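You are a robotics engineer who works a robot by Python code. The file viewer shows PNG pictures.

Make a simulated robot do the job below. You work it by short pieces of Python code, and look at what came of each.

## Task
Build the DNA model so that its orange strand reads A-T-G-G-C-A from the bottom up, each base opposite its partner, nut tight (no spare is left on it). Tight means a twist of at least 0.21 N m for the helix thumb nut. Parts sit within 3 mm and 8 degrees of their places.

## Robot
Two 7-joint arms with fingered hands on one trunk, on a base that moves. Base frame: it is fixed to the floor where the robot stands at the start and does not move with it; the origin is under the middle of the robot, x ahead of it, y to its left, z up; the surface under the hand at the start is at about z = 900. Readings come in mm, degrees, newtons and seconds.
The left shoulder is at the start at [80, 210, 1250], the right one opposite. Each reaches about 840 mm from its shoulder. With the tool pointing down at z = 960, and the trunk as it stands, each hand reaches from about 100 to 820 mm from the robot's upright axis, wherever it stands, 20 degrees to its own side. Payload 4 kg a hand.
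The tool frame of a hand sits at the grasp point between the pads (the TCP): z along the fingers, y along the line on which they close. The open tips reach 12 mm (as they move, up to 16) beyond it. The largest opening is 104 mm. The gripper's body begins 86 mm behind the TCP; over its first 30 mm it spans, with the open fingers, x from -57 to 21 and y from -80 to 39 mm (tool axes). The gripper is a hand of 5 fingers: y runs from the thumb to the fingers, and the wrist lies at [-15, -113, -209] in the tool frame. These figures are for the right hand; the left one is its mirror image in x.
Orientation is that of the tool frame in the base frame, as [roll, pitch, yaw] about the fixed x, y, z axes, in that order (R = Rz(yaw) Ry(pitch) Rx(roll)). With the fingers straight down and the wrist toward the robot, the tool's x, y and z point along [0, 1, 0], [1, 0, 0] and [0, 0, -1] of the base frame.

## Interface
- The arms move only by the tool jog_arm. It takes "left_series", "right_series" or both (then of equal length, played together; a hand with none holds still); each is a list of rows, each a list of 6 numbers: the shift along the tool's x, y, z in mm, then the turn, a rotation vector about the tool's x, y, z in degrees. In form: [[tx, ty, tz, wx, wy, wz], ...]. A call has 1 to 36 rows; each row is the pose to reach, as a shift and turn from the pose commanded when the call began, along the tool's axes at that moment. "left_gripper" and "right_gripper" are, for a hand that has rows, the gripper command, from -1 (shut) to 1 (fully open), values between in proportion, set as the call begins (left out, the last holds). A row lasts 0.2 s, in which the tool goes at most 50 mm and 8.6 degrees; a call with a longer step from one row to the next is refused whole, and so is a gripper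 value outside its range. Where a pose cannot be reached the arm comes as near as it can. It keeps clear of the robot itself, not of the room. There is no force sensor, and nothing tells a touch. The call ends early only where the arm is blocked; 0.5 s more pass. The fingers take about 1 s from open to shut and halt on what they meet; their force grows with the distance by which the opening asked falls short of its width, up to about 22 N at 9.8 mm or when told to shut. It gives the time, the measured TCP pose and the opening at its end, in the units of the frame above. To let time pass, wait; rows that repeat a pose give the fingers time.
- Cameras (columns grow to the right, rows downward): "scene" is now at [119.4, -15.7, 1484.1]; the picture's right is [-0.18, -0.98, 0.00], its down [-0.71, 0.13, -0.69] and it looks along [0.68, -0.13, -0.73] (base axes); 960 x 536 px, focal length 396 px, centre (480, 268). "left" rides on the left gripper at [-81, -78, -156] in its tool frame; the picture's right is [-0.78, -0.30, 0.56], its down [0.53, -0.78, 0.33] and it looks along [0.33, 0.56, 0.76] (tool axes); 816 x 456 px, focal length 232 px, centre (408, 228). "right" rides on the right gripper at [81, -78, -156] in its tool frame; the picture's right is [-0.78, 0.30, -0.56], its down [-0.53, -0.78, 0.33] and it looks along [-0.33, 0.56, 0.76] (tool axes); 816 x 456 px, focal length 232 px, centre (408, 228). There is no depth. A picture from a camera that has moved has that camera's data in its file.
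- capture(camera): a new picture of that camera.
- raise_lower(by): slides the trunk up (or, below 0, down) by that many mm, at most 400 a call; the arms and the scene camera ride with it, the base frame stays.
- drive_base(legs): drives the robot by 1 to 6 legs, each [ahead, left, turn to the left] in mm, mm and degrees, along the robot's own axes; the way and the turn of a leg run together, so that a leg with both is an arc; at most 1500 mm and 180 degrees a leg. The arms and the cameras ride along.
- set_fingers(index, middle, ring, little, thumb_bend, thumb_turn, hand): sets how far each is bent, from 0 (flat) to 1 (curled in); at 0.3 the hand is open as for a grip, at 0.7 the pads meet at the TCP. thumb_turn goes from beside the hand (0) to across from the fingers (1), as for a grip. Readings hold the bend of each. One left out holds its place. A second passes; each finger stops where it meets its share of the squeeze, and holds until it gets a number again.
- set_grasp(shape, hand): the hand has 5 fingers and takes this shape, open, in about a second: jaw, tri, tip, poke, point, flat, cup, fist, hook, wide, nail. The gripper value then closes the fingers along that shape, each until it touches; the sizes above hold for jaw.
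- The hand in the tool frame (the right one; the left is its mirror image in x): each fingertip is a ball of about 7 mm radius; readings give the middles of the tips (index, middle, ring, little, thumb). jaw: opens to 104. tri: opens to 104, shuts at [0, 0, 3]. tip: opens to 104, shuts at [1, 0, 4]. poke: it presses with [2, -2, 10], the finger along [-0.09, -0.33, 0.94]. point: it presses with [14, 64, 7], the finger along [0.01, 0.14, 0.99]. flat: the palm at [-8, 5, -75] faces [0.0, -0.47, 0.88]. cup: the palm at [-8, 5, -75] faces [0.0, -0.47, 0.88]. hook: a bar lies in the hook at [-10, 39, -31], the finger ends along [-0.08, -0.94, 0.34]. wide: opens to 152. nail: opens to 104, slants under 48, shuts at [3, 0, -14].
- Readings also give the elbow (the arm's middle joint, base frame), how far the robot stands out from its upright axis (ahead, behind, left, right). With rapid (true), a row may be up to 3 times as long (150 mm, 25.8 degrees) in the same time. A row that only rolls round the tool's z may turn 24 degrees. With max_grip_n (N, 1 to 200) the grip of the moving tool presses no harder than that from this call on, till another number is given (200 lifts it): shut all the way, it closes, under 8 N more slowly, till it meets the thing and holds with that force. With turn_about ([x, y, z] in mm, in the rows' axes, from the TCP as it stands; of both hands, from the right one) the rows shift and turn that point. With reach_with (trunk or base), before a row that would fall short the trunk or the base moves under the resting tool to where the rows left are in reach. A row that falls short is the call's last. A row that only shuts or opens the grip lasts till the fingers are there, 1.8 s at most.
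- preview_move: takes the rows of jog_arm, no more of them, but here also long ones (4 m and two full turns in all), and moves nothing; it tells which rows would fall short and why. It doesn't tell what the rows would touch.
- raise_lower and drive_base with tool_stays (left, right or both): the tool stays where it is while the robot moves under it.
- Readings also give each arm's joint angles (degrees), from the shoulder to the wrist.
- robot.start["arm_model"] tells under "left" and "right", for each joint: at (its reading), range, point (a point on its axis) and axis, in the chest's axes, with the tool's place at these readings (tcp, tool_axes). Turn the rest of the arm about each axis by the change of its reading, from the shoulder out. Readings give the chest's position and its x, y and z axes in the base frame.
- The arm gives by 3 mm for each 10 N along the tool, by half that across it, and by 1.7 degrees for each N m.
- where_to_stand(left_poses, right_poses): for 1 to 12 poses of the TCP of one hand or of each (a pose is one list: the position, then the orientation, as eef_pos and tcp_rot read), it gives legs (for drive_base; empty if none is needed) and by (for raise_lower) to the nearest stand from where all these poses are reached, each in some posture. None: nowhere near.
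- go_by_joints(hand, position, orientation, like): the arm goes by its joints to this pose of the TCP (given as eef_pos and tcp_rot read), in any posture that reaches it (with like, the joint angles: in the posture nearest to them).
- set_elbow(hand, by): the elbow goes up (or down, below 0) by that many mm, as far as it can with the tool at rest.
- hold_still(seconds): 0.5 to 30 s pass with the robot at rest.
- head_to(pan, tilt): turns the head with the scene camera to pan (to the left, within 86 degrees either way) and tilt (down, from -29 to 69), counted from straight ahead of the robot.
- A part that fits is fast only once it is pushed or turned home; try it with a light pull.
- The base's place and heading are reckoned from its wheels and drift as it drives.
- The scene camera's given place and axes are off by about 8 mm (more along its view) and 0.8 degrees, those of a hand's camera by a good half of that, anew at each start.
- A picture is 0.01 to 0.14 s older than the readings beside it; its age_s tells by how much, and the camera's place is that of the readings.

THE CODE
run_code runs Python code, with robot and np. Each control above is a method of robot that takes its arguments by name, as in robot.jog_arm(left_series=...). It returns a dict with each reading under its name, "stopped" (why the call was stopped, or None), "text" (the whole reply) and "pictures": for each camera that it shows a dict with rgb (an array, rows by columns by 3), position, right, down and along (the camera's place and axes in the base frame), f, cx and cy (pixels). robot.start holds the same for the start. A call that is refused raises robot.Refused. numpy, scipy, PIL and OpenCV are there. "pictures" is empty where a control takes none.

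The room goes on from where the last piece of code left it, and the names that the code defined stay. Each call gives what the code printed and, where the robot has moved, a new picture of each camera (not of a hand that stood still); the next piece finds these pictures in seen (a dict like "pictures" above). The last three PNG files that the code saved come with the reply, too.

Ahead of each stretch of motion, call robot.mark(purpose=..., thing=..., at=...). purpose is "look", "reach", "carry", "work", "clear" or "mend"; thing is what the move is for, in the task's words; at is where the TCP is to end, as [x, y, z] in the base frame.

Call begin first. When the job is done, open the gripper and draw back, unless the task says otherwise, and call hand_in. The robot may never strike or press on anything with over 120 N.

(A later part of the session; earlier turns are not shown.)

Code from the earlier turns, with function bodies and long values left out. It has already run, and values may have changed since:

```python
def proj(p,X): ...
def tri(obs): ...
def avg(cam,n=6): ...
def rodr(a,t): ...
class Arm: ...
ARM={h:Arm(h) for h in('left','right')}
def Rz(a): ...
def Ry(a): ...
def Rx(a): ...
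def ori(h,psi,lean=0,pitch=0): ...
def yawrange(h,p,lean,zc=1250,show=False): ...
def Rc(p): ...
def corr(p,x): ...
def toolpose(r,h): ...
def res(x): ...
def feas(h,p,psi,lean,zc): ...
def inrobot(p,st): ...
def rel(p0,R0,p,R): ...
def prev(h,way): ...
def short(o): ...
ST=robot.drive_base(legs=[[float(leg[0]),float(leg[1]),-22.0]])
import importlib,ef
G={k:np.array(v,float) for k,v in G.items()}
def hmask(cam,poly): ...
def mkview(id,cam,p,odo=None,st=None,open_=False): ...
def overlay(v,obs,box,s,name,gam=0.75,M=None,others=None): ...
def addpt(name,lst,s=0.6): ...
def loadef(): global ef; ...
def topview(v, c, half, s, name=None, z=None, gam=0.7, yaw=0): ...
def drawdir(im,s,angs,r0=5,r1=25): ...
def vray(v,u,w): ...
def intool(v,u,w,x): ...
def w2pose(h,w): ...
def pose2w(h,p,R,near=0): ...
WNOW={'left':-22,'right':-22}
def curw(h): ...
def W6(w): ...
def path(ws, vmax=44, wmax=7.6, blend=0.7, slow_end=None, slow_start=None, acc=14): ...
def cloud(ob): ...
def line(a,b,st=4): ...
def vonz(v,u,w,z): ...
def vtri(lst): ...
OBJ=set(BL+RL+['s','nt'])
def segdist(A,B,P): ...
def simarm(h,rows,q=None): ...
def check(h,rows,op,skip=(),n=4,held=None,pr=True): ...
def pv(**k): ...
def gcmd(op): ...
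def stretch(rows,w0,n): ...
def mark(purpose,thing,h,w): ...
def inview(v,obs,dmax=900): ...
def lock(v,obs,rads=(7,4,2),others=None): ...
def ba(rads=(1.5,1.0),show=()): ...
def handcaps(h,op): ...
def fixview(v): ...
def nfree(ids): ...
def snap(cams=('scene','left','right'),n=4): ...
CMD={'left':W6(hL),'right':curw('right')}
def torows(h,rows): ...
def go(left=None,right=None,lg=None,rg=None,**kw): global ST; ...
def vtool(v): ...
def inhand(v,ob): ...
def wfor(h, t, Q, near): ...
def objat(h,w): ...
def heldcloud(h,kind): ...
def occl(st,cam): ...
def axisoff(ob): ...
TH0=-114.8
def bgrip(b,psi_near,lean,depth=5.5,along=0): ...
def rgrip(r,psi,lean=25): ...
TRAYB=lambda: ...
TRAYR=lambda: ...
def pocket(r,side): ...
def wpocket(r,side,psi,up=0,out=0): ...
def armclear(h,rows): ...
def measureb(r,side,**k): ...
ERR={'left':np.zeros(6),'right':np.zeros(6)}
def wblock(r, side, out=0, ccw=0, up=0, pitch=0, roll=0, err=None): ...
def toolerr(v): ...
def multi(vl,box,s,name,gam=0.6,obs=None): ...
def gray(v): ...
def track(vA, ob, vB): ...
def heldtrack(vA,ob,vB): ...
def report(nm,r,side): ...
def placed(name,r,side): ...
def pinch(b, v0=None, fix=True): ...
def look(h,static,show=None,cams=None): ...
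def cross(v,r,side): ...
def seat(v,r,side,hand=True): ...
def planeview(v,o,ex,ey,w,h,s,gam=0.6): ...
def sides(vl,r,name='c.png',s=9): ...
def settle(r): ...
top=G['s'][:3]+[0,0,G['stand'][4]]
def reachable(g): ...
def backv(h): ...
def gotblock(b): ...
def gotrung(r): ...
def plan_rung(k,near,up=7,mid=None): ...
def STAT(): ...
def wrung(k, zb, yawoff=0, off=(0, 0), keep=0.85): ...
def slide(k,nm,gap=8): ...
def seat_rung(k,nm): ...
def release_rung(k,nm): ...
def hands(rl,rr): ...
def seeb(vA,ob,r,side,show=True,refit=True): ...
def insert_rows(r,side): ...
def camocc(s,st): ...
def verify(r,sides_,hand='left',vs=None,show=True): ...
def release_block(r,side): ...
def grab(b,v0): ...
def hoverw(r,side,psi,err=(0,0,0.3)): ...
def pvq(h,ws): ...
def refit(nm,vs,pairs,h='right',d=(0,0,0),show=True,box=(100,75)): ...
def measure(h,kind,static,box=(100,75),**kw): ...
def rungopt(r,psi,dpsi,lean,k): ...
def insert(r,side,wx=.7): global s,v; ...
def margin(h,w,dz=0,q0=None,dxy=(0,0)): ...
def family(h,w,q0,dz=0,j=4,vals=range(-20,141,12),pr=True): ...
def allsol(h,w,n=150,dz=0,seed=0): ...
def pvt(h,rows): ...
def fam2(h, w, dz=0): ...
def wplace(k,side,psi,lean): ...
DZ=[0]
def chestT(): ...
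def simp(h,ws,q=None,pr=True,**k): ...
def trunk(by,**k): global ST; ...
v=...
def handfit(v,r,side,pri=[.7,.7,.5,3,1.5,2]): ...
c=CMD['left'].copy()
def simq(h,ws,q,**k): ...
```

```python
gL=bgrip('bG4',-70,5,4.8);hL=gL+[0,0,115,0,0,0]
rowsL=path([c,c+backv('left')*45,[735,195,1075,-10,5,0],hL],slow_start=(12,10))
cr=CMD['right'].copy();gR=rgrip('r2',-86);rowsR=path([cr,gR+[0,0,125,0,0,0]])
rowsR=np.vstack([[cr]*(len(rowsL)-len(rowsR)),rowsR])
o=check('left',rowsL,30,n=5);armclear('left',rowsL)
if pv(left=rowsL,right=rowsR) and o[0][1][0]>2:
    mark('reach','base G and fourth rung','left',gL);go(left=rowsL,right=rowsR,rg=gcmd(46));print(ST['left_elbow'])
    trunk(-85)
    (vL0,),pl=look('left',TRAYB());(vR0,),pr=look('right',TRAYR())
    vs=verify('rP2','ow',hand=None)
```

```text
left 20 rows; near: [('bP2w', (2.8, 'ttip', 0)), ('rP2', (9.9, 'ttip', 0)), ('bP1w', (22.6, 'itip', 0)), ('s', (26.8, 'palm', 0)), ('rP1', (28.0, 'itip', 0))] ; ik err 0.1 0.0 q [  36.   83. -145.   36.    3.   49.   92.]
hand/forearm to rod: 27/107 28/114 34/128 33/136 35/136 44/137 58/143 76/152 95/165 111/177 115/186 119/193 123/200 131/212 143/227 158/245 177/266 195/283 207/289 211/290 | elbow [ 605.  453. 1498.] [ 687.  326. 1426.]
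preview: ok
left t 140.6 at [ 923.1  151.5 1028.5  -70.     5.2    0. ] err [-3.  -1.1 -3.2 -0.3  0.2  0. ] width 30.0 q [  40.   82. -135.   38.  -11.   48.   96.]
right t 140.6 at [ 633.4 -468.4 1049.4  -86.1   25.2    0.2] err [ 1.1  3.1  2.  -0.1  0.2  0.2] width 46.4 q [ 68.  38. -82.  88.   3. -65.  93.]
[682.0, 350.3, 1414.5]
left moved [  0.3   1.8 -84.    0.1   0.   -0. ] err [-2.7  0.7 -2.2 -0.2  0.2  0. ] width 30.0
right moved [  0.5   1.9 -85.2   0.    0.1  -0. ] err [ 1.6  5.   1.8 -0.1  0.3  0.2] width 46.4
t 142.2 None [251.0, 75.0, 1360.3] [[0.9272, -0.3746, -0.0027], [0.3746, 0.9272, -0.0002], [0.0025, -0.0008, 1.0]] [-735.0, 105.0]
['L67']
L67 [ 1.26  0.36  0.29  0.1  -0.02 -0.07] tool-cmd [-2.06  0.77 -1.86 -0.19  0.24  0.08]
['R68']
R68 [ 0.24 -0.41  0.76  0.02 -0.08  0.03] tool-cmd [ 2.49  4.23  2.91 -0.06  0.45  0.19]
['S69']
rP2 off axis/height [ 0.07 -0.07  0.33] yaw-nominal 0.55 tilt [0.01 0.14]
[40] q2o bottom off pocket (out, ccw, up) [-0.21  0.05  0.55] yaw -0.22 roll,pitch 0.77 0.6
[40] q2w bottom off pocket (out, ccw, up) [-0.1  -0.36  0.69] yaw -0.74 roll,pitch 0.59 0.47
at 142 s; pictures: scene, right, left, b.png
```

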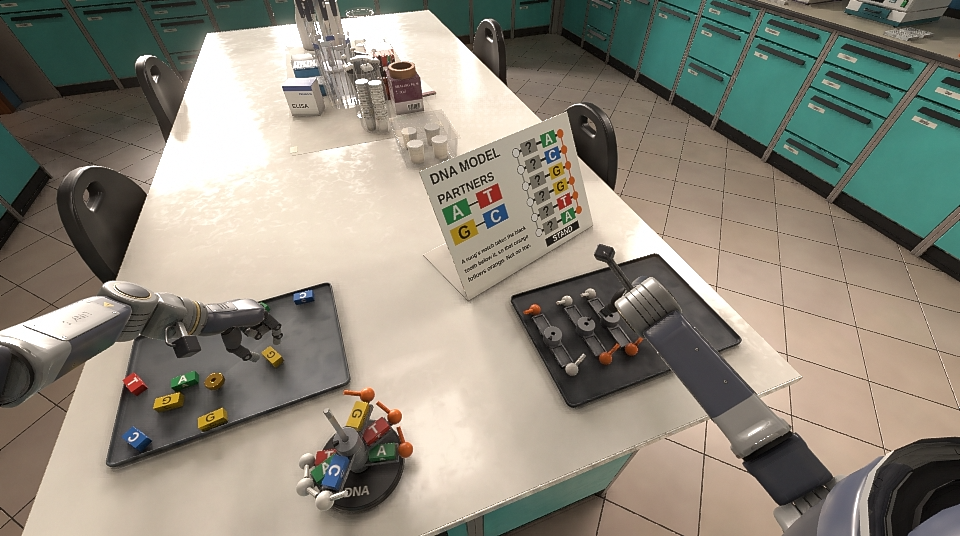

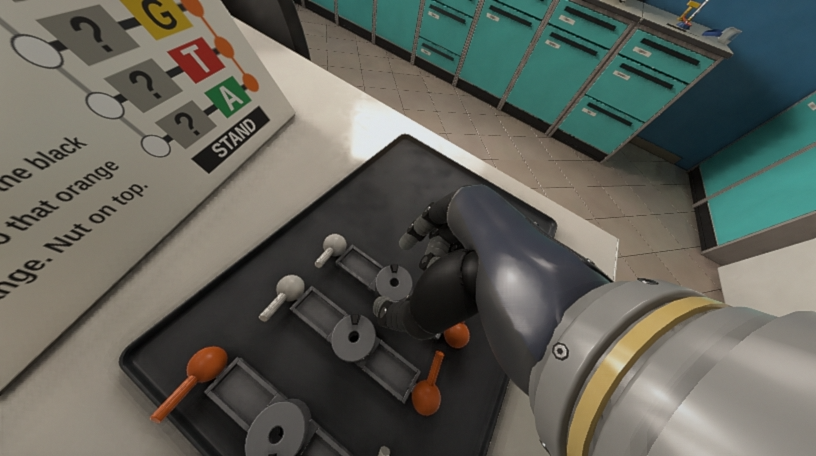

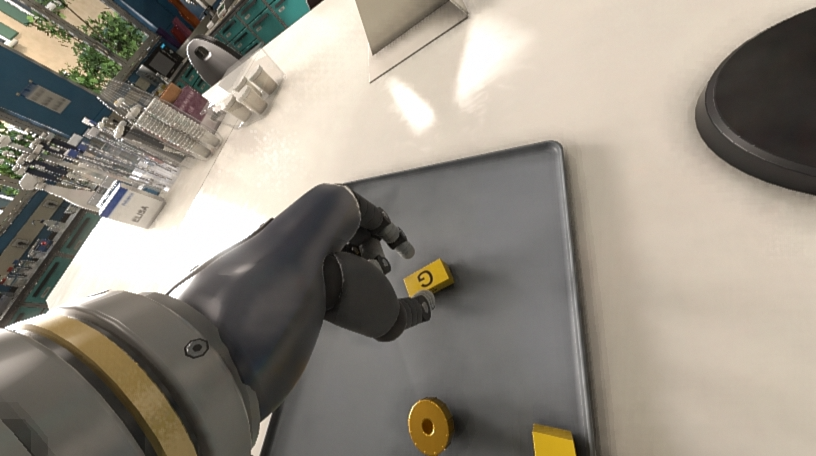

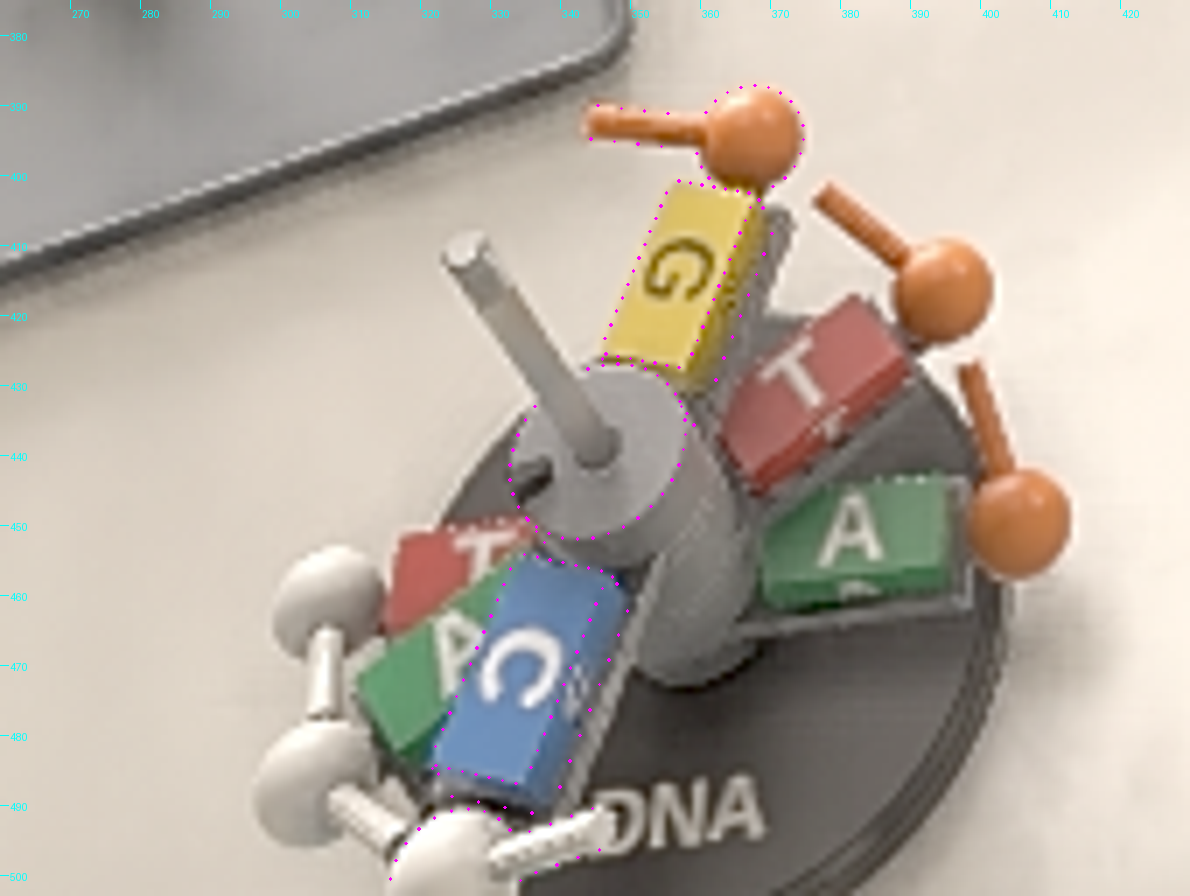

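```python
M3=np.array([1,1,1,0,0,0])
tl=gL-toolerr(vL0)*M3*[.8,.8,.6,0,0,0];tr=gR-toolerr(vR0)*M3*[.8,.8,.6,0,0,0]
rl=path([CMD['left'],tl+[0,0,15,0,0,0],tl],slow_end=(15,6));rr_=path([CMD['right'],tr+[0,0,22,0,0,0],tr],slow_end=(15,6))
go(left=rl,right=rr_)
(vL0,),pl=look('left',TRAYB());(vR0,),pr=look('right',TRAYR())
eL=(pose2w('left',*vtool(vL0),WNOW['left'])-gL)*M3;eR=(pose2w('right',*vtool(vR0),WNOW['right'])-gR)*M3;print('L off',eL,'R off',eR)
```

```text
left t 144.3 at [924.4 151.6 915.4 -70.    5.2   0. ] err [-3.3 -0.4 -2.4 -0.3  0.2  0. ] width 30.0 q [  39.   75. -127.   32.  -19.   50.   96.]
right t 144.3 at [ 631.8 -472.3  922.   -86.1   25.2    0.2] err [ 1.5  2.6  1.3 -0.1  0.2  0.2] width 46.4 q [ 69.  35. -83.  81.  -1. -58.  95.]
['L70']
L70 [ 0.24 -0.41 -0.54 -0.01 -0.01 -0.05] tool-cmd [-3.22 -0.59 -2.8  -0.29  0.3   0.07]
['R71']
R71 [ 0.3   0.1   0.3  -0.03 -0.11 -0.02] tool-cmd [ 2.44  3.56  1.18 -0.07  0.34  0.18]
L off [-1.57 -1.21 -1.68 -0.    0.    0.  ] R off [ 0.45  0.17 -0.56 -0.    0.    0.  ]
at 144 s; pictures: scene, right, left
```

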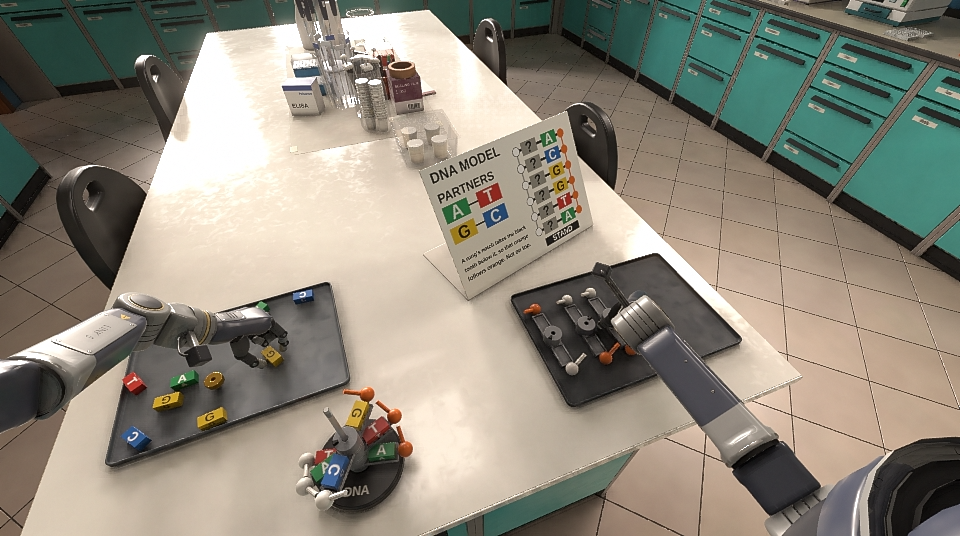

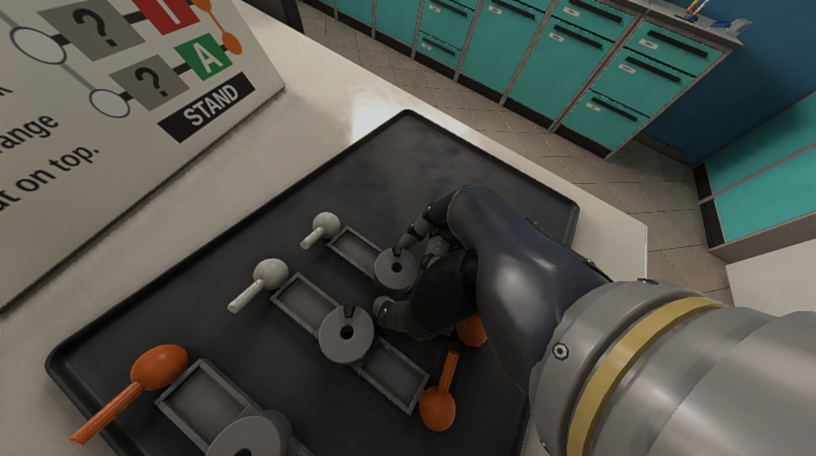

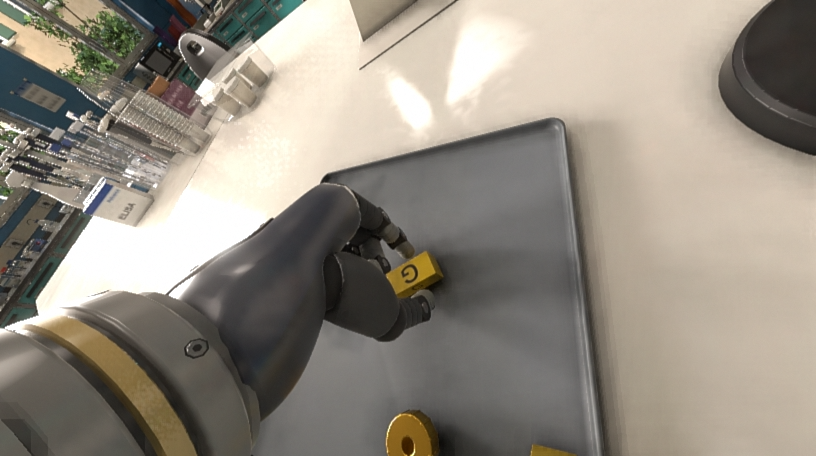

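```python
go(left=[CMD['left']-eL*1.0])
go(left=[CMD['left']],right=[CMD['right']],lg=-1,rg=-1,max_grip_n=10)
vA,obA=gotblock('bG4');vR,obR=gotrung('r2')
k=3;rows,wT,ok=plan_rung(k,99);dn=path([wT,wfor('right',G['s'][:3]+[0,0,27*(k+1)],Rz(TH0+36*k),99)]);hands([CMD['left']],np.vstack([rows,dn]))
q=simq('right',list(rows)+list(dn[1:]),None)
```

```text
left t 144.8 at [925.6 154.4 918.  -69.9   5.2   0. ] err [-3.7  1.2 -1.5 -0.2  0.2  0. ] width 30.0 q [  39.   75. -127.   31.  -19.   50.   96.]
left t 146.3 at [925.4 154.3 917.7 -69.9   5.2   0. ] err [-3.9  1.1 -1.8 -0.2  0.2  0. ] width 14.6 q [  39.   75. -127.   32.  -19.   50.   96.]
right t 146.3 at [ 632.  -472.3  922.   -86.1   25.2    0.2] err [ 1.7  2.6  1.3 -0.1  0.2  0.2] width 31.0 q [ 69.  35. -83.  81.  -1. -58.  95.]
['L72']
L72 [-0.33 -0.76  0.19  0.03  0.05 -0.13] tool-cmd [-3.8   0.23 -1.86 -0.25  0.32  0.04]
edges 27 median px 0.068
bHL72 [925.15 154.15 921.6   18.79   0.27   0.11] moved [-0.98  1.59  0.19 -1.46] sd [0.15 0.13 0.29 0.47 0.5  0.47]
grip point in block frame [ 0.13 -0.88 -4.04] [-0.2, 13.0, 4.2] [0.3, -16.2, 2.7]
['R73']
R73 [ 0.16 -0.19 -0.14 -0.04 -0.09 -0.02] tool-cmd [ 2.48  3.27  0.74 -0.06  0.33  0.18]
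edges 112 median px 0.091
rHR73 [ 632.77 -471.49  930.73  169.51   -0.1     0.22] moved [ 0.48  0.02 -0.21  1.29]
grip point in rung frame [-0.07  0.11 -9.3 ] [-0.8, 21.2, 4.3] [-0.6, -24.3, 3.2]
right 31 rows; near: [('held-s', (10.3, '', 29)), ('r1', (12.0, 'thumb', 0)), ('table', (16.8, 'ttip', 0)), ('held-r1', (18.2, '', 1)), ('s', (21.6, 'itip', 29)), ('held-trayR', (46.3, '', 0))] ; ik err 0.0 0.0 q [-13.  79. -75.  46. 116. -93. -51.]
[ 644.38   75.   1130.9    97.63   25.55    0.27]
right 6 rows; near: [('rP2', (8.2, 'itip', 5)), ('s', (10.1, 'mid', 2)), ('bP2o', (16.9, 'ttip', 5)), ('bP2w', (17.0, 'itip', 5))] ; ik err 337.6 154.1 q [ -35.   56.   -3.   38. -135.  109.  114.]
preview: ['row 28, 29, 30, 31, 32, 33, 34, 35, 36 (row 28: the arm would meet the other arm; short by 4.0 mm and 133.0 degrees; another posture of the arm reaches the last pose; with reach_with the robot looks for a place from which the rows are in reach)']
hand to hand [565 565 567 563 554 546 540 536 532 530 528 526 510 489 467 443 418 392 368 344 320 298 277 259 236 202 172 155 146 139 133 130 122 114 110 110 110]
  n 31 err 0.1 marg 21.9 min|q6| 54 max step 10 end [-16.  70. -79.  38. 113. -87. -61.] [ 522. -196. 1252.]
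at 146 s; pictures: scene, right, left, a.png, b.png
```

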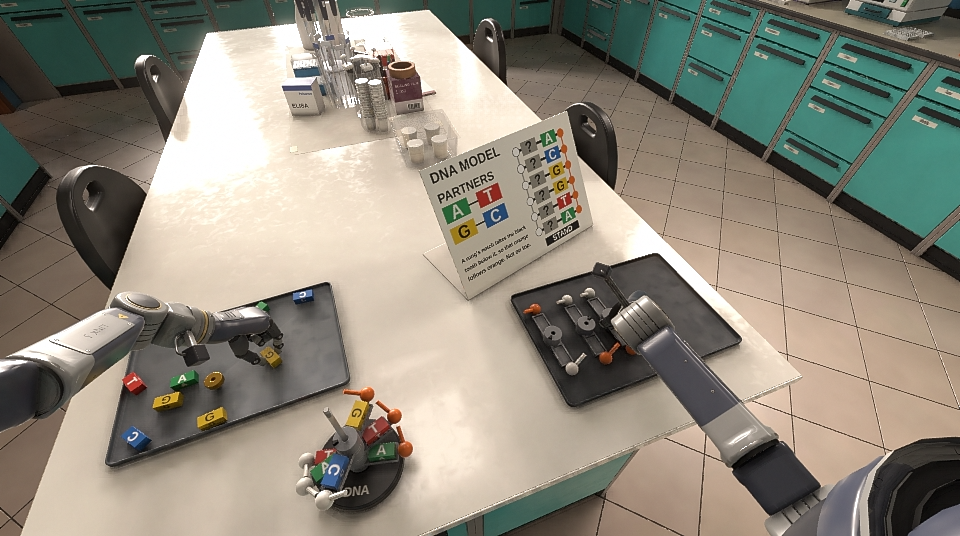

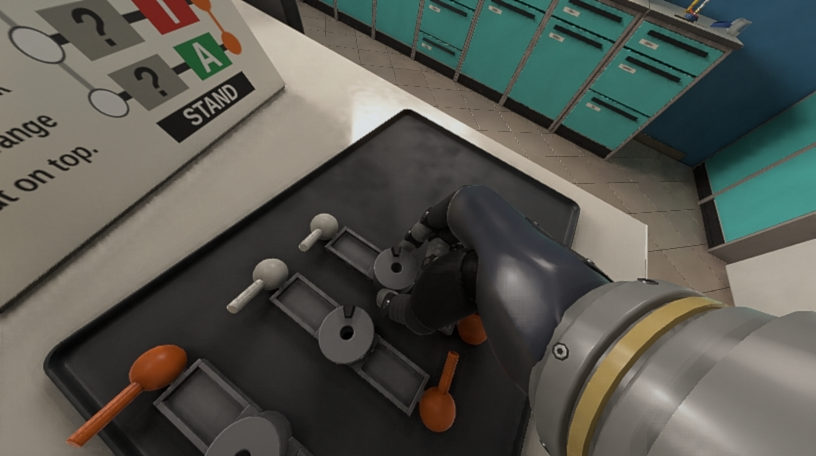

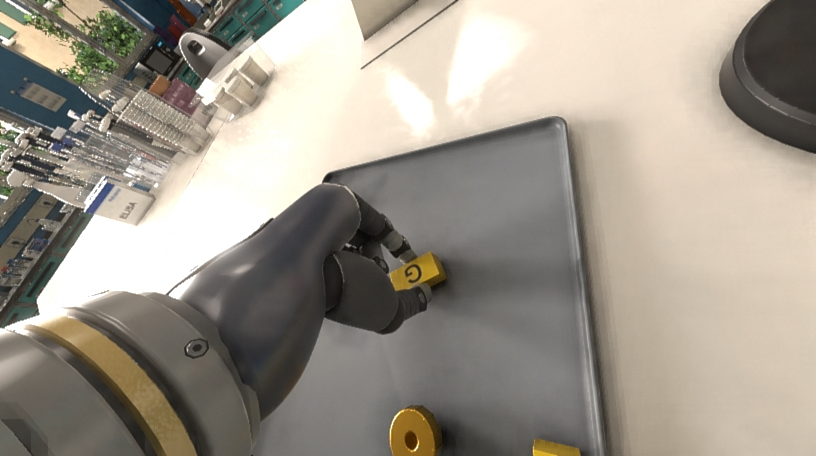

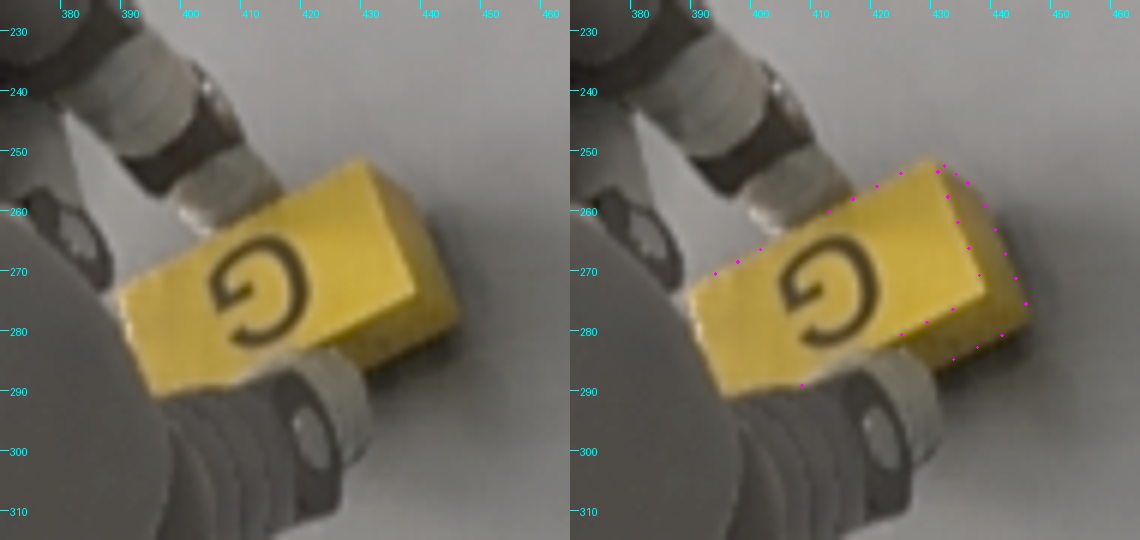

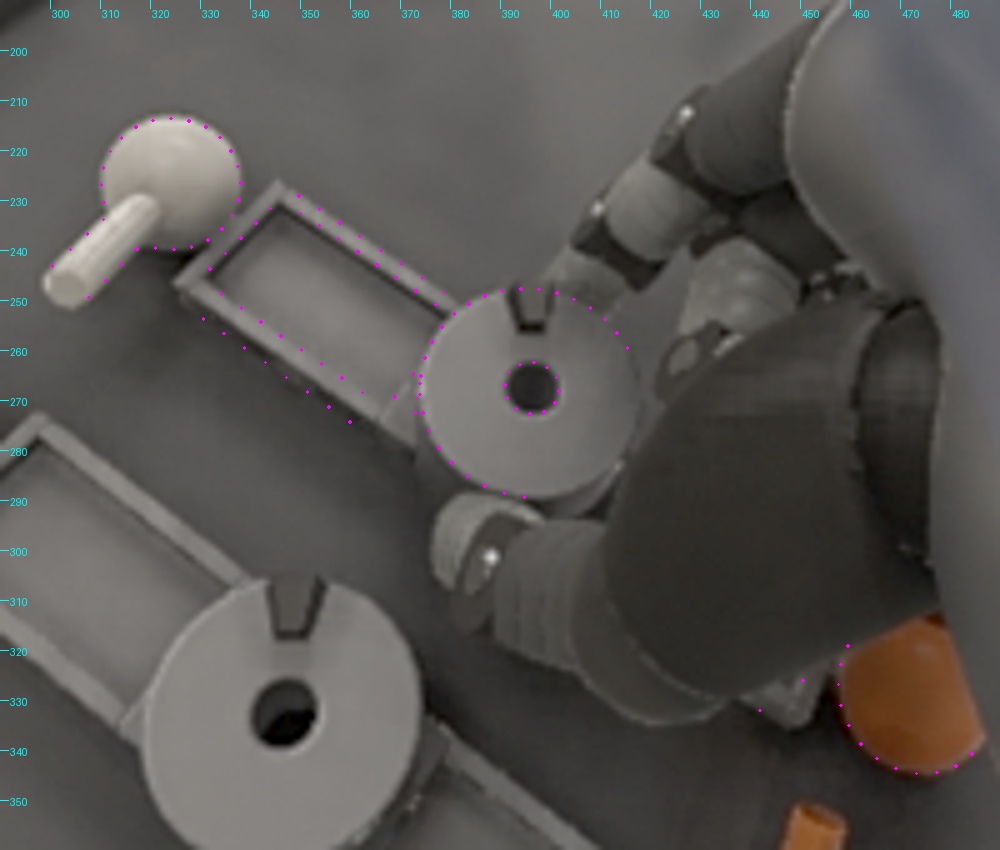

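```python
def torows(h,rows):
    p0,R0=w2pose(h,CMD[h]);out=[];last=np.zeros(3)
    for w in rows:
        r=np.array(rel(p0,R0,*w2pose(h,W6(w))),float);a=np.linalg.norm(r[3:])
        if a>1e-6:
            alt=r[3:]*(a-360)/a
            if np.linalg.norm(alt-last)<np.linalg.norm(r[3:]-last):r[3:]=alt
        last=r[3:].copy();out.append([float(x) for x in r])
    return out
print(np.round(torows('right',rows)[-6:],1));pv(right=np.vstack([rows,dn]))
P=np.array([w2pose('right',w)[0] for w in rows]);print(rows[::3].round())
```

```text
[[ 141.8 -468.1 -185.4   73.    -0.3 -154.6]
 [ 141.8 -501.3 -178.8   75.4   -0.4 -159.8]
 [ 141.  -521.4 -173.7   76.7   -0.4 -162.4]
 [ 140.6 -531.6 -171.1   77.3   -0.4 -163.8]
 [ 140.1 -541.3 -168.6   77.9   -0.4 -165.1]
 [ 139.8 -548.7 -166.7   78.4   -0.5 -166.1]]
preview: ok
[[ 630. -475.  928.  -86.   25.    0.]
 [ 630. -465.  990.  -82.   25.    0.]
 [ 626. -411. 1021.  -59.   25.    0.]
 [ 622. -358. 1047.  -36.   25.    0.]
 [ 618. -305. 1073.  -13.   25.    0.]
 [ 617. -248. 1097.    9.   25.    0.]
 [ 625. -180. 1116.   32.   25.    0.]
 [ 634. -111. 1134.   55.   25.    0.]
 [ 642.  -39. 1150.   77.   26.    0.]
 [ 644.   48. 1138.   94.   26.    0.]
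 [ 644.   75. 1131.   98.   26.    0.]]
at 146 s; pictures: scene
```

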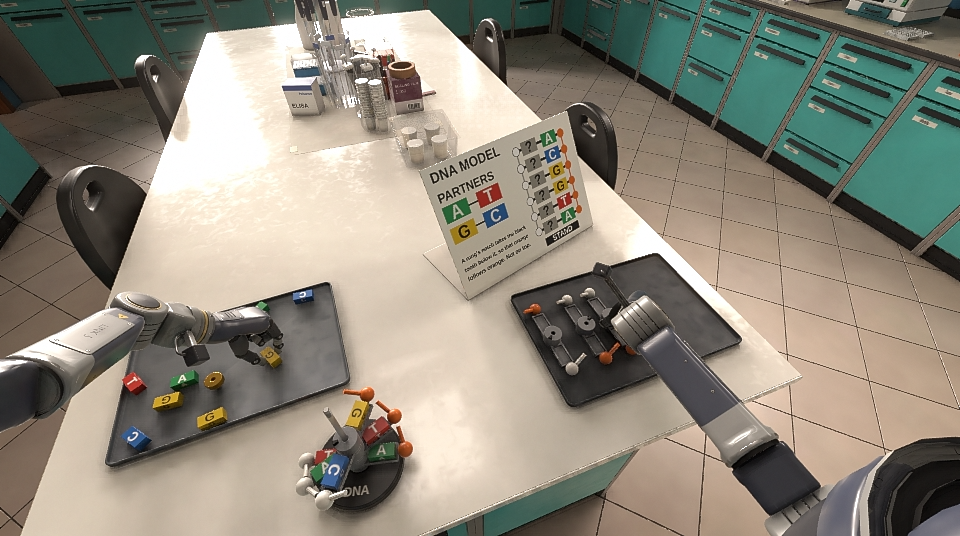

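```python
mark('carry','fourth rung','right',wT);go(right=rows)
nm,vs,pairs=measure('right','r',STAT());print(axisoff(nm),(G[nm][3]-TH0-36*k+180)%360-180)
```

```text
right t 153.6 at [ 646.8   76.8 1133.3   97.5   25.4    0.4] err [ 2.5  1.8  2.4 -0.2 -0.1  0.1] width 30.9 q [-13.  79. -74.  47. 114. -94. -50.]
['S74', 'R74']
edges 591 median px 0.211
rH74 [ 645.48   77.12 1141.91   -5.82   -0.28   -0.14] sd [0.16 0.13 0.29 0.08 0.23 0.13] 
 slip in hand [-0.59  0.05  0.3 ] [ 0.47  0.12 -0.85] 
 n [array([ 0.07, -0.1 ,  0.24,  0.02,  0.04,  0.01]), array([-0.53, -0.53,  0.76, -0.15, -0.11,  0.02])] 
 tool-cmd [ 0.69  2.1   2.23  0.01 -0.22  0.24]
edges 592 median px 0.207
rH74 [ 645.14   77.09 1142.52   -5.83   -0.35   -0.17] slip [-0.06  0.02  0.06] n [array([ 0.01, -0.04,  0.34,  0.02,  0.04,  0.  ]), array([-0.89, -0.58,  1.45, -0.15, -0.25,  0.01])] tool-cmd [ 0.34  2.06  2.92 -0.01 -0.36  0.26] [97, 119]
[0.79 2.05 9.32] 0.9726780481880724
at 154 s; pictures: scene, right, a.png, b.png
```

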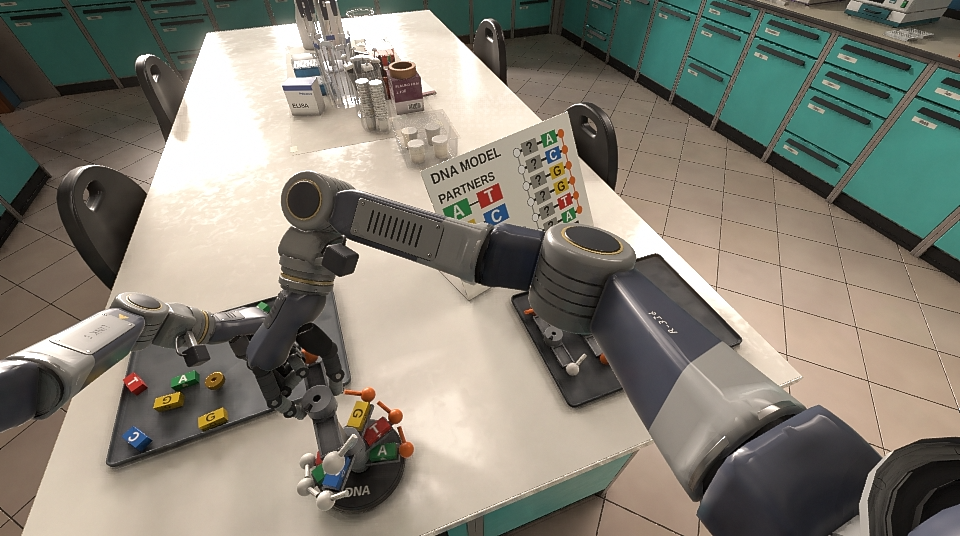

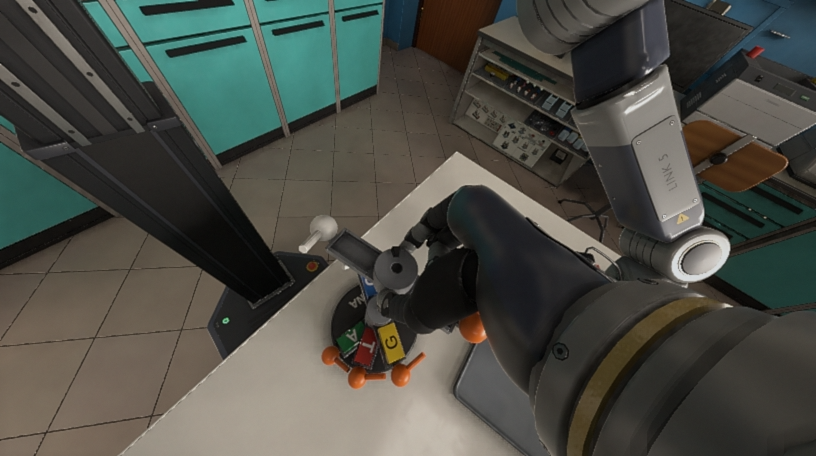

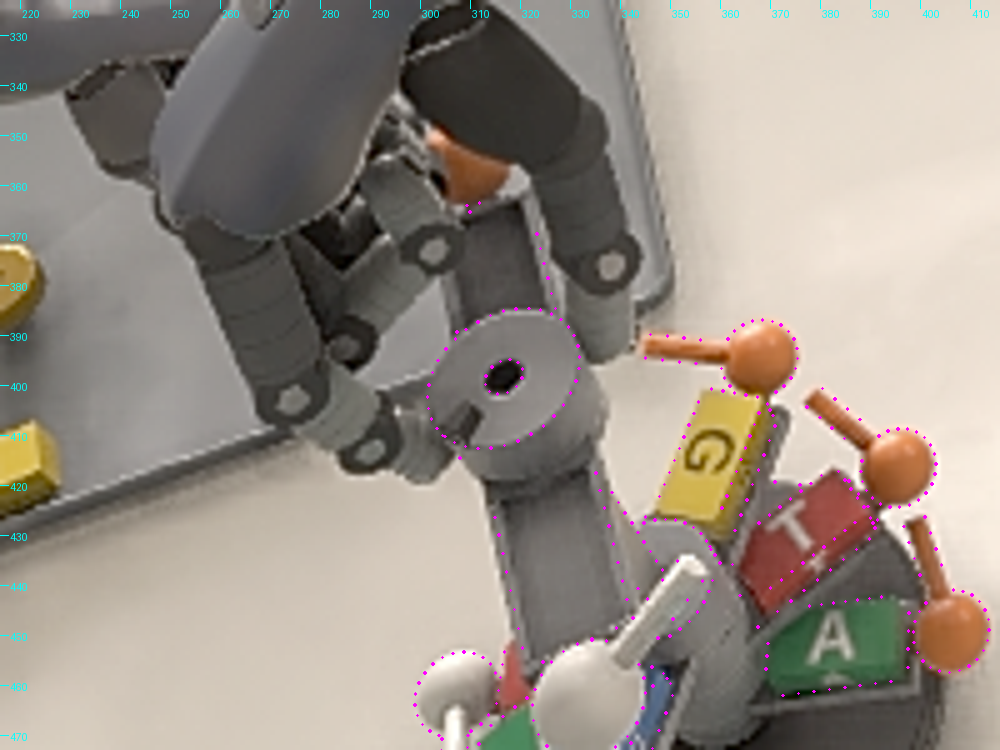

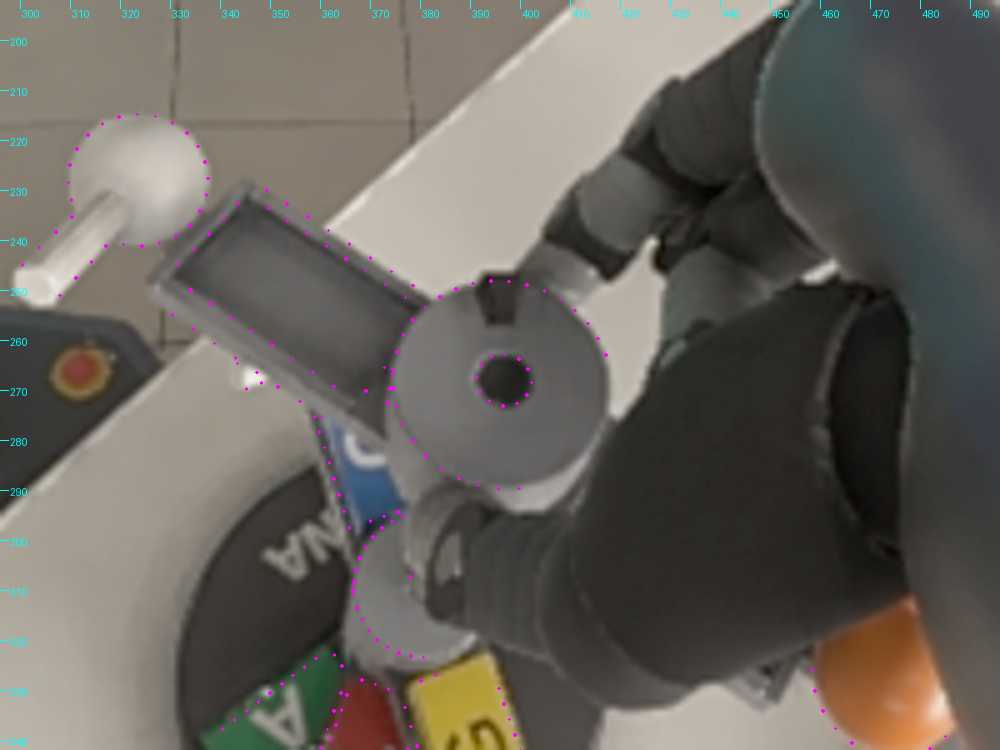

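```python
ERR['right']=toolerr(vs[1]);mark('carry','fourth rung','right',wrung(k,G['s'][2]+27*k))
go(right=[wrung(k,top[2]+z,keep=1.0) for z in(6.5,4.5,2.5,.5,-2,-5,-8)])
nm,vs,pairs=measure('right','r',STAT());print(axisoff(nm),(G[nm][3]-TH0-36*k+180)%360-180)
```

```text
right t 155.4 at [ 645.9   75.2 1114.9   96.5   25.5   -0.3] err [ 2.3  2.4  1.3 -0.2 -0.2 -0.2] width 30.9 q [-12.  77. -76.  47. 115. -91. -51.]
['S75', 'R75']
edges 570 median px 0.24
rH75 [ 645.27   74.85 1123.92   -6.73    0.64   -0.24] sd [0.14 0.12 0.27 0.08 0.24 0.13] 
 slip in hand [ 0.12 -0.1  -0.13] [-0.24 -0.39 -0.27] 
 n [array([ 0.18, -0.02,  0.46,  0.02,  0.06,  0.  ]), array([-1.1 , -0.21,  0.68, -0.02, -0.17, -0.04])] 
 tool-cmd [ 1.2   2.18  1.47 -0.08 -0.29 -0.02]
edges 570 median px 0.228
rH75 [ 644.93   74.84 1124.47   -6.73    0.54   -0.29] slip [-0.04  0.02  0.03] n [array([0.06, 0.02, 0.48, 0.01, 0.05, 0.  ]), array([-1.45, -0.25,  1.29, -0.02, -0.3 , -0.03])] tool-cmd [ 0.86  2.14  2.07 -0.07 -0.41 -0.01] [94, 120]
[ 0.63  0.21 -8.73] 0.07276013459522801
at 155 s; pictures: scene, right, a.png, b.png
```

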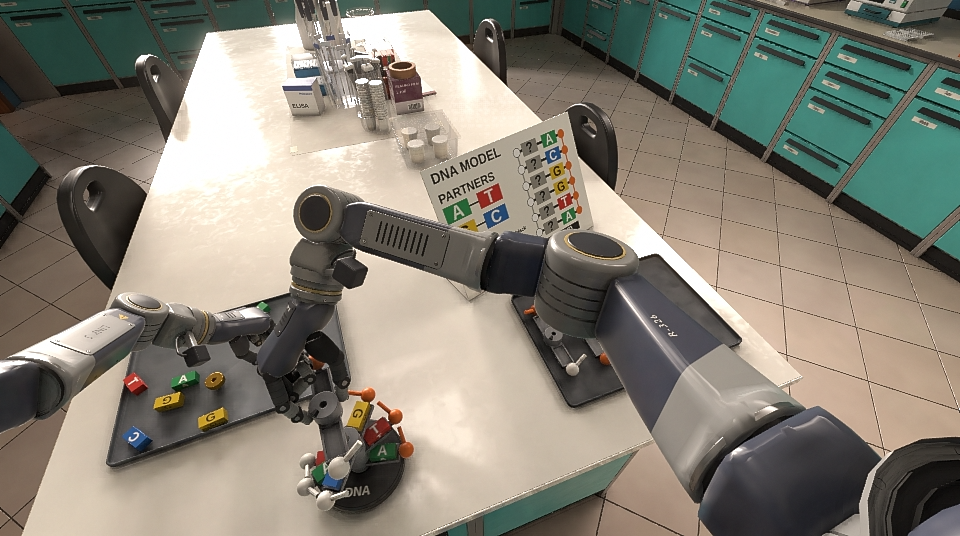

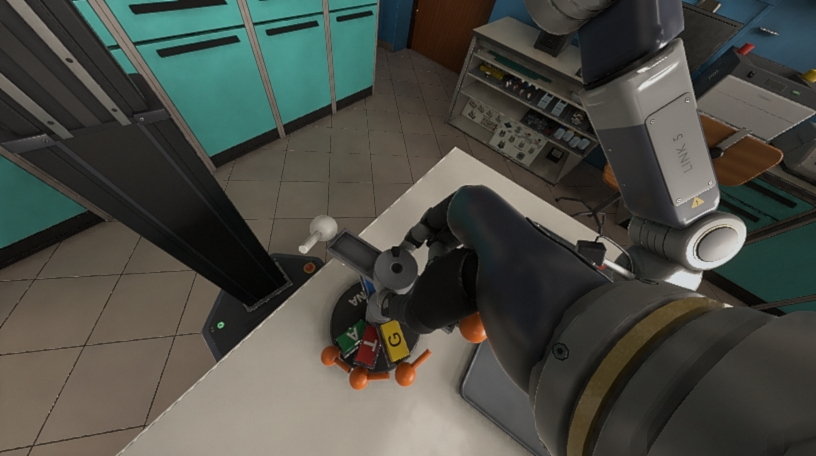

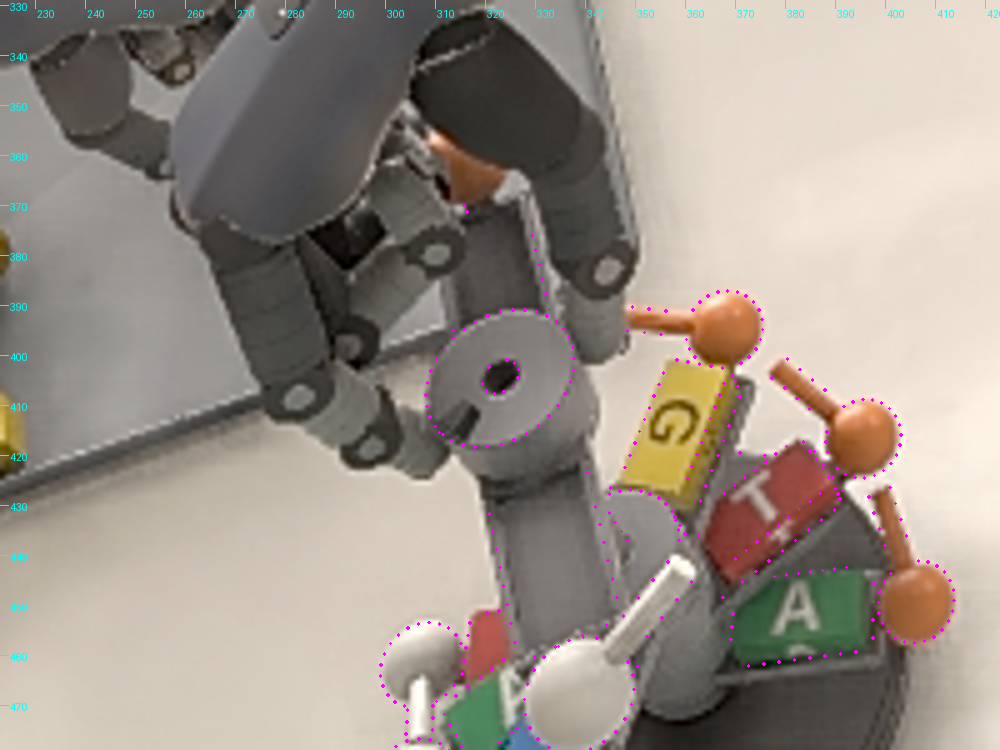

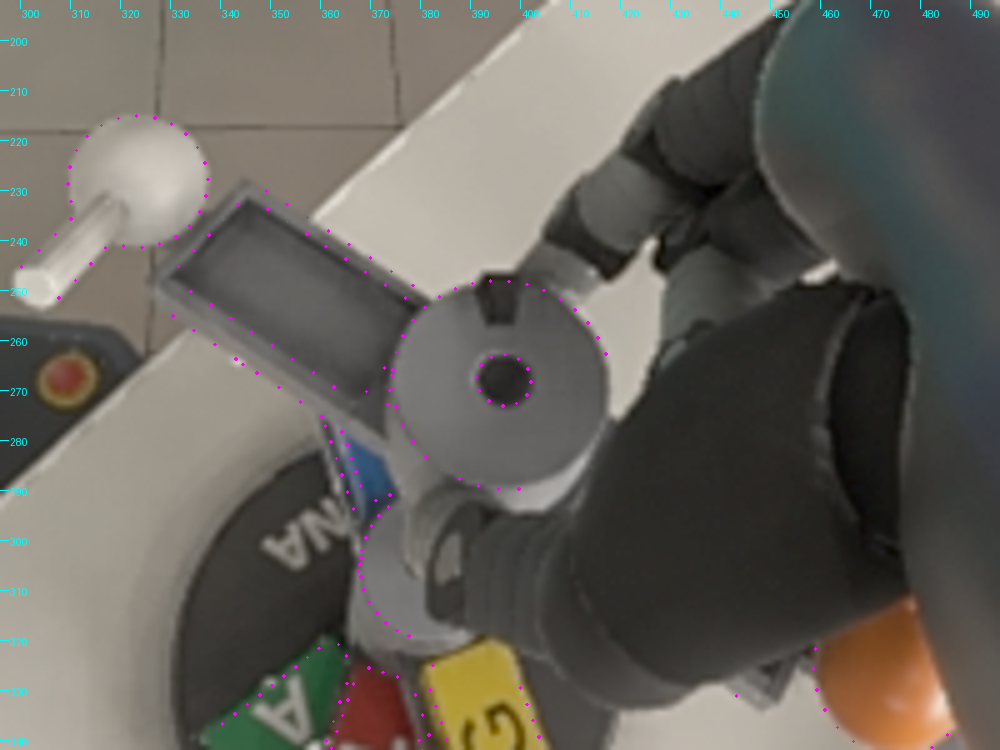

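```python
nm=slide(k,nm)
```

```text
right t 157.4 at [ 645.7   74.4 1037.2   96.6   25.6   -0.4] err [ 2.4  1.8  2.1  0.  -0.1 -0.3] width 30.8 q [-15.  70. -78.  41. 112. -87. -60.]
['S76', 'R76']
edges 751 median px 0.196
rH76 [ 644.36   74.16 1045.82   -5.88    0.71   -0.22] sd [0.08 0.09 0.2  0.07 0.24 0.16] 
 slip in hand [-0.01  0.01 -0.11] [ 0.17 -0.15 -0.64] 
 n [array([-0.04,  0.14,  0.83, -0.03,  0.02,  0.04]), array([-1.46, -0.68,  0.76, -0.12, -0.12,  0.18])] 
 tool-cmd [ 0.6   1.67  1.77  0.21 -0.21 -0.06]
edges 756 median px 0.193
rH76 [ 644.27   74.13 1045.94   -5.86    0.66   -0.21] slip [-0.01 -0.01 -0.04] n [array([-0.06,  0.07,  0.82, -0.02,  0.02,  0.04]), array([-1.58, -0.7 ,  0.85, -0.15, -0.14,  0.19])] tool-cmd [ 0.48  1.64  1.86  0.21 -0.23 -0.03] [88, 106]
above seat 8.98 off axis [-0.17 -0.74] yaw off 0.94
at 157 s; pictures: scene, right, a.png, b.png
```

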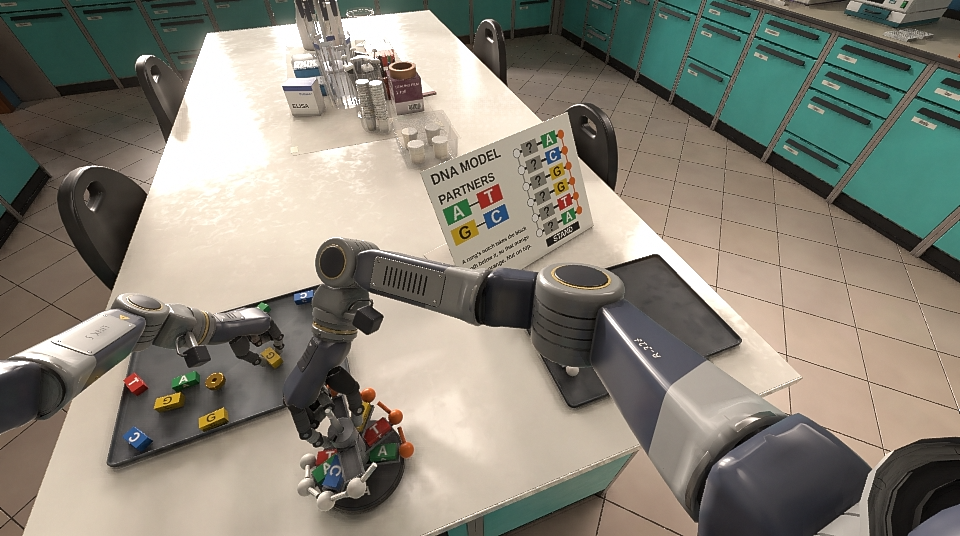

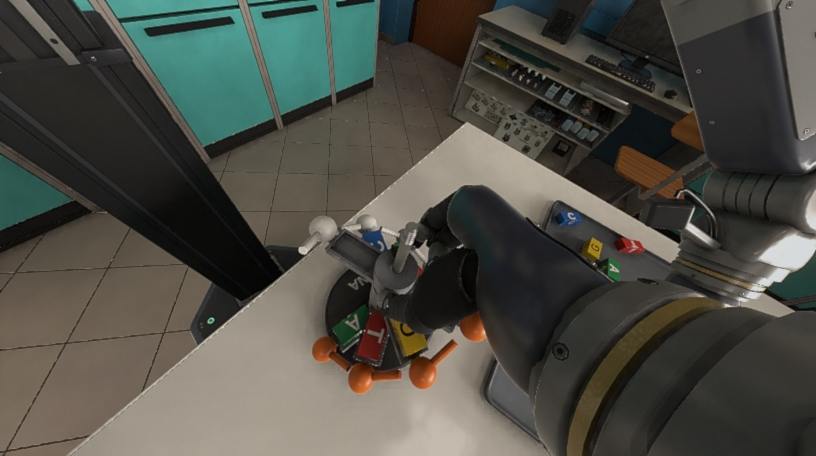

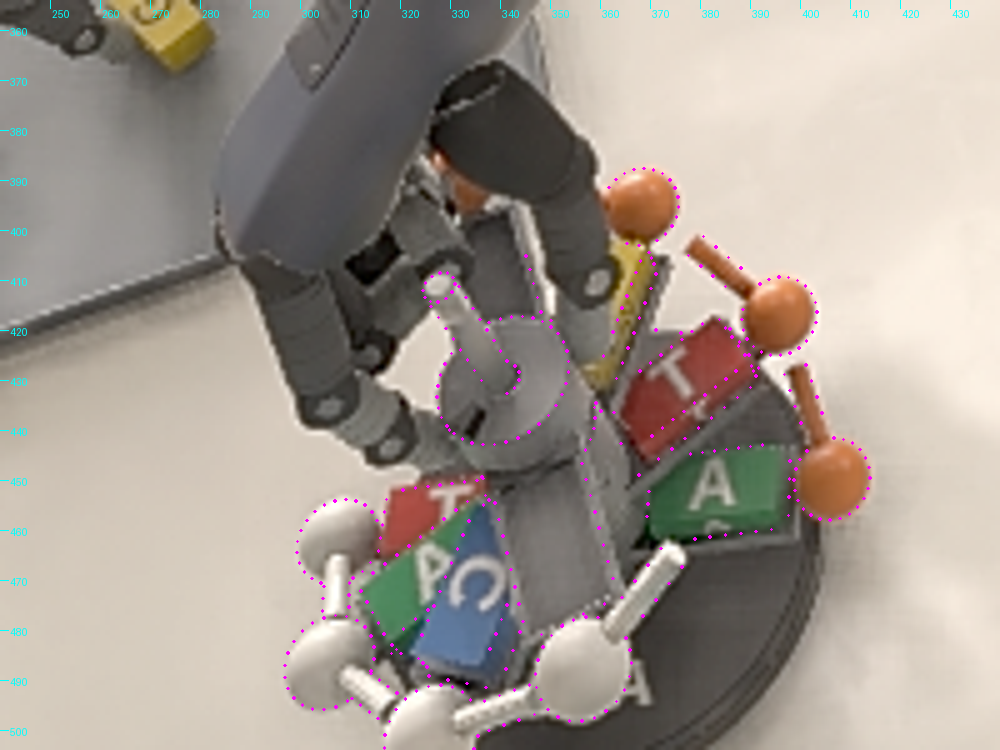

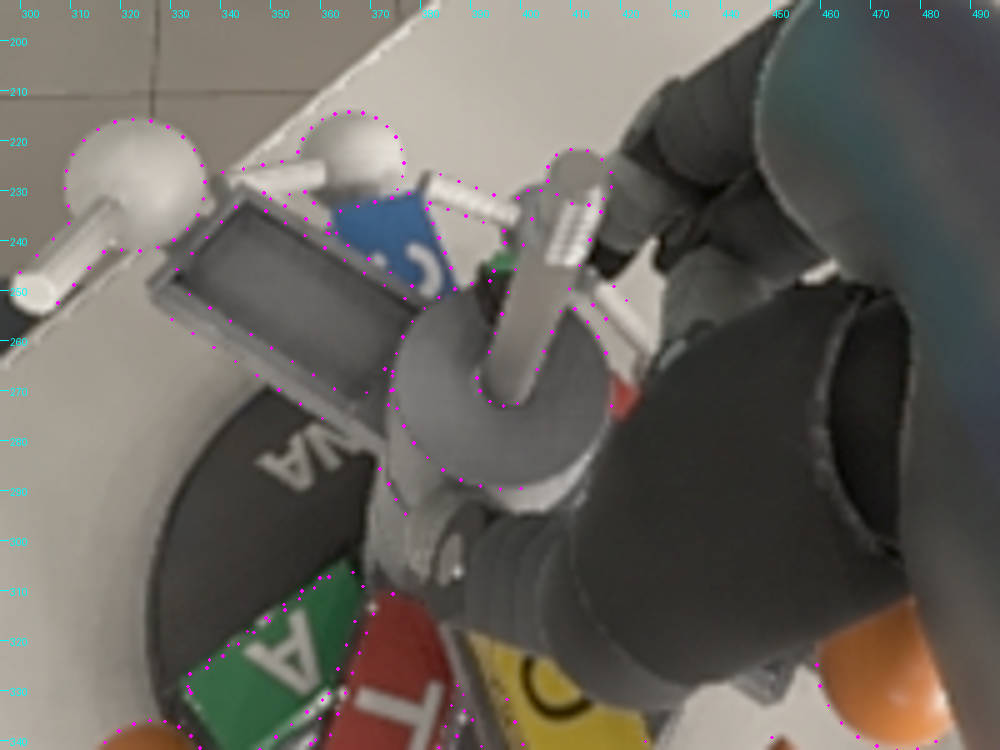

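```python
nm=seat_rung(k,nm)
```

```text
right t 158.5 at [ 646.2   74.9 1028.7   95.7   25.8   -0.2] err [ 2.9  2.3  3.9 -0.2  0.1 -0.1] width 30.8 q [-15.  69. -78.  40. 112. -86. -60.]
['S77', 'R77']
edges 754 median px 0.218
rH77 [ 645.03   75.12 1037.45   -7.11   -0.29   -0.09] sd [0.08 0.1  0.2  0.07 0.27 0.16] 
 slip in hand [ 0.61  0.33 -0.29] [0.74 0.1  0.61] 
 n [array([-0.38,  0.18,  0.69, -0.03,  0.01,  0.03]), array([-1.04, -0.63,  0.08, -0.14, -0.14,  0.08])] 
 tool-cmd [ 1.68  2.35  3.14 -0.14 -0.09 -0.03]
edges 751 median px 0.22
rH77 [ 645.03   75.14 1037.49   -7.09   -0.44   -0.07] slip [-0.03  0.01 -0.04] n [array([-0.35,  0.19,  0.68, -0.03,  0.01,  0.03]), array([-1.08, -0.63,  0.11, -0.16, -0.16,  0.09])] tool-cmd [ 1.65  2.34  3.16 -0.13 -0.12 -0.  ] [84, 102]
above seat 0.54 off axis [0.59 0.26] yaw off -0.29
at 159 s; pictures: scene, right, a.png, b.png
```

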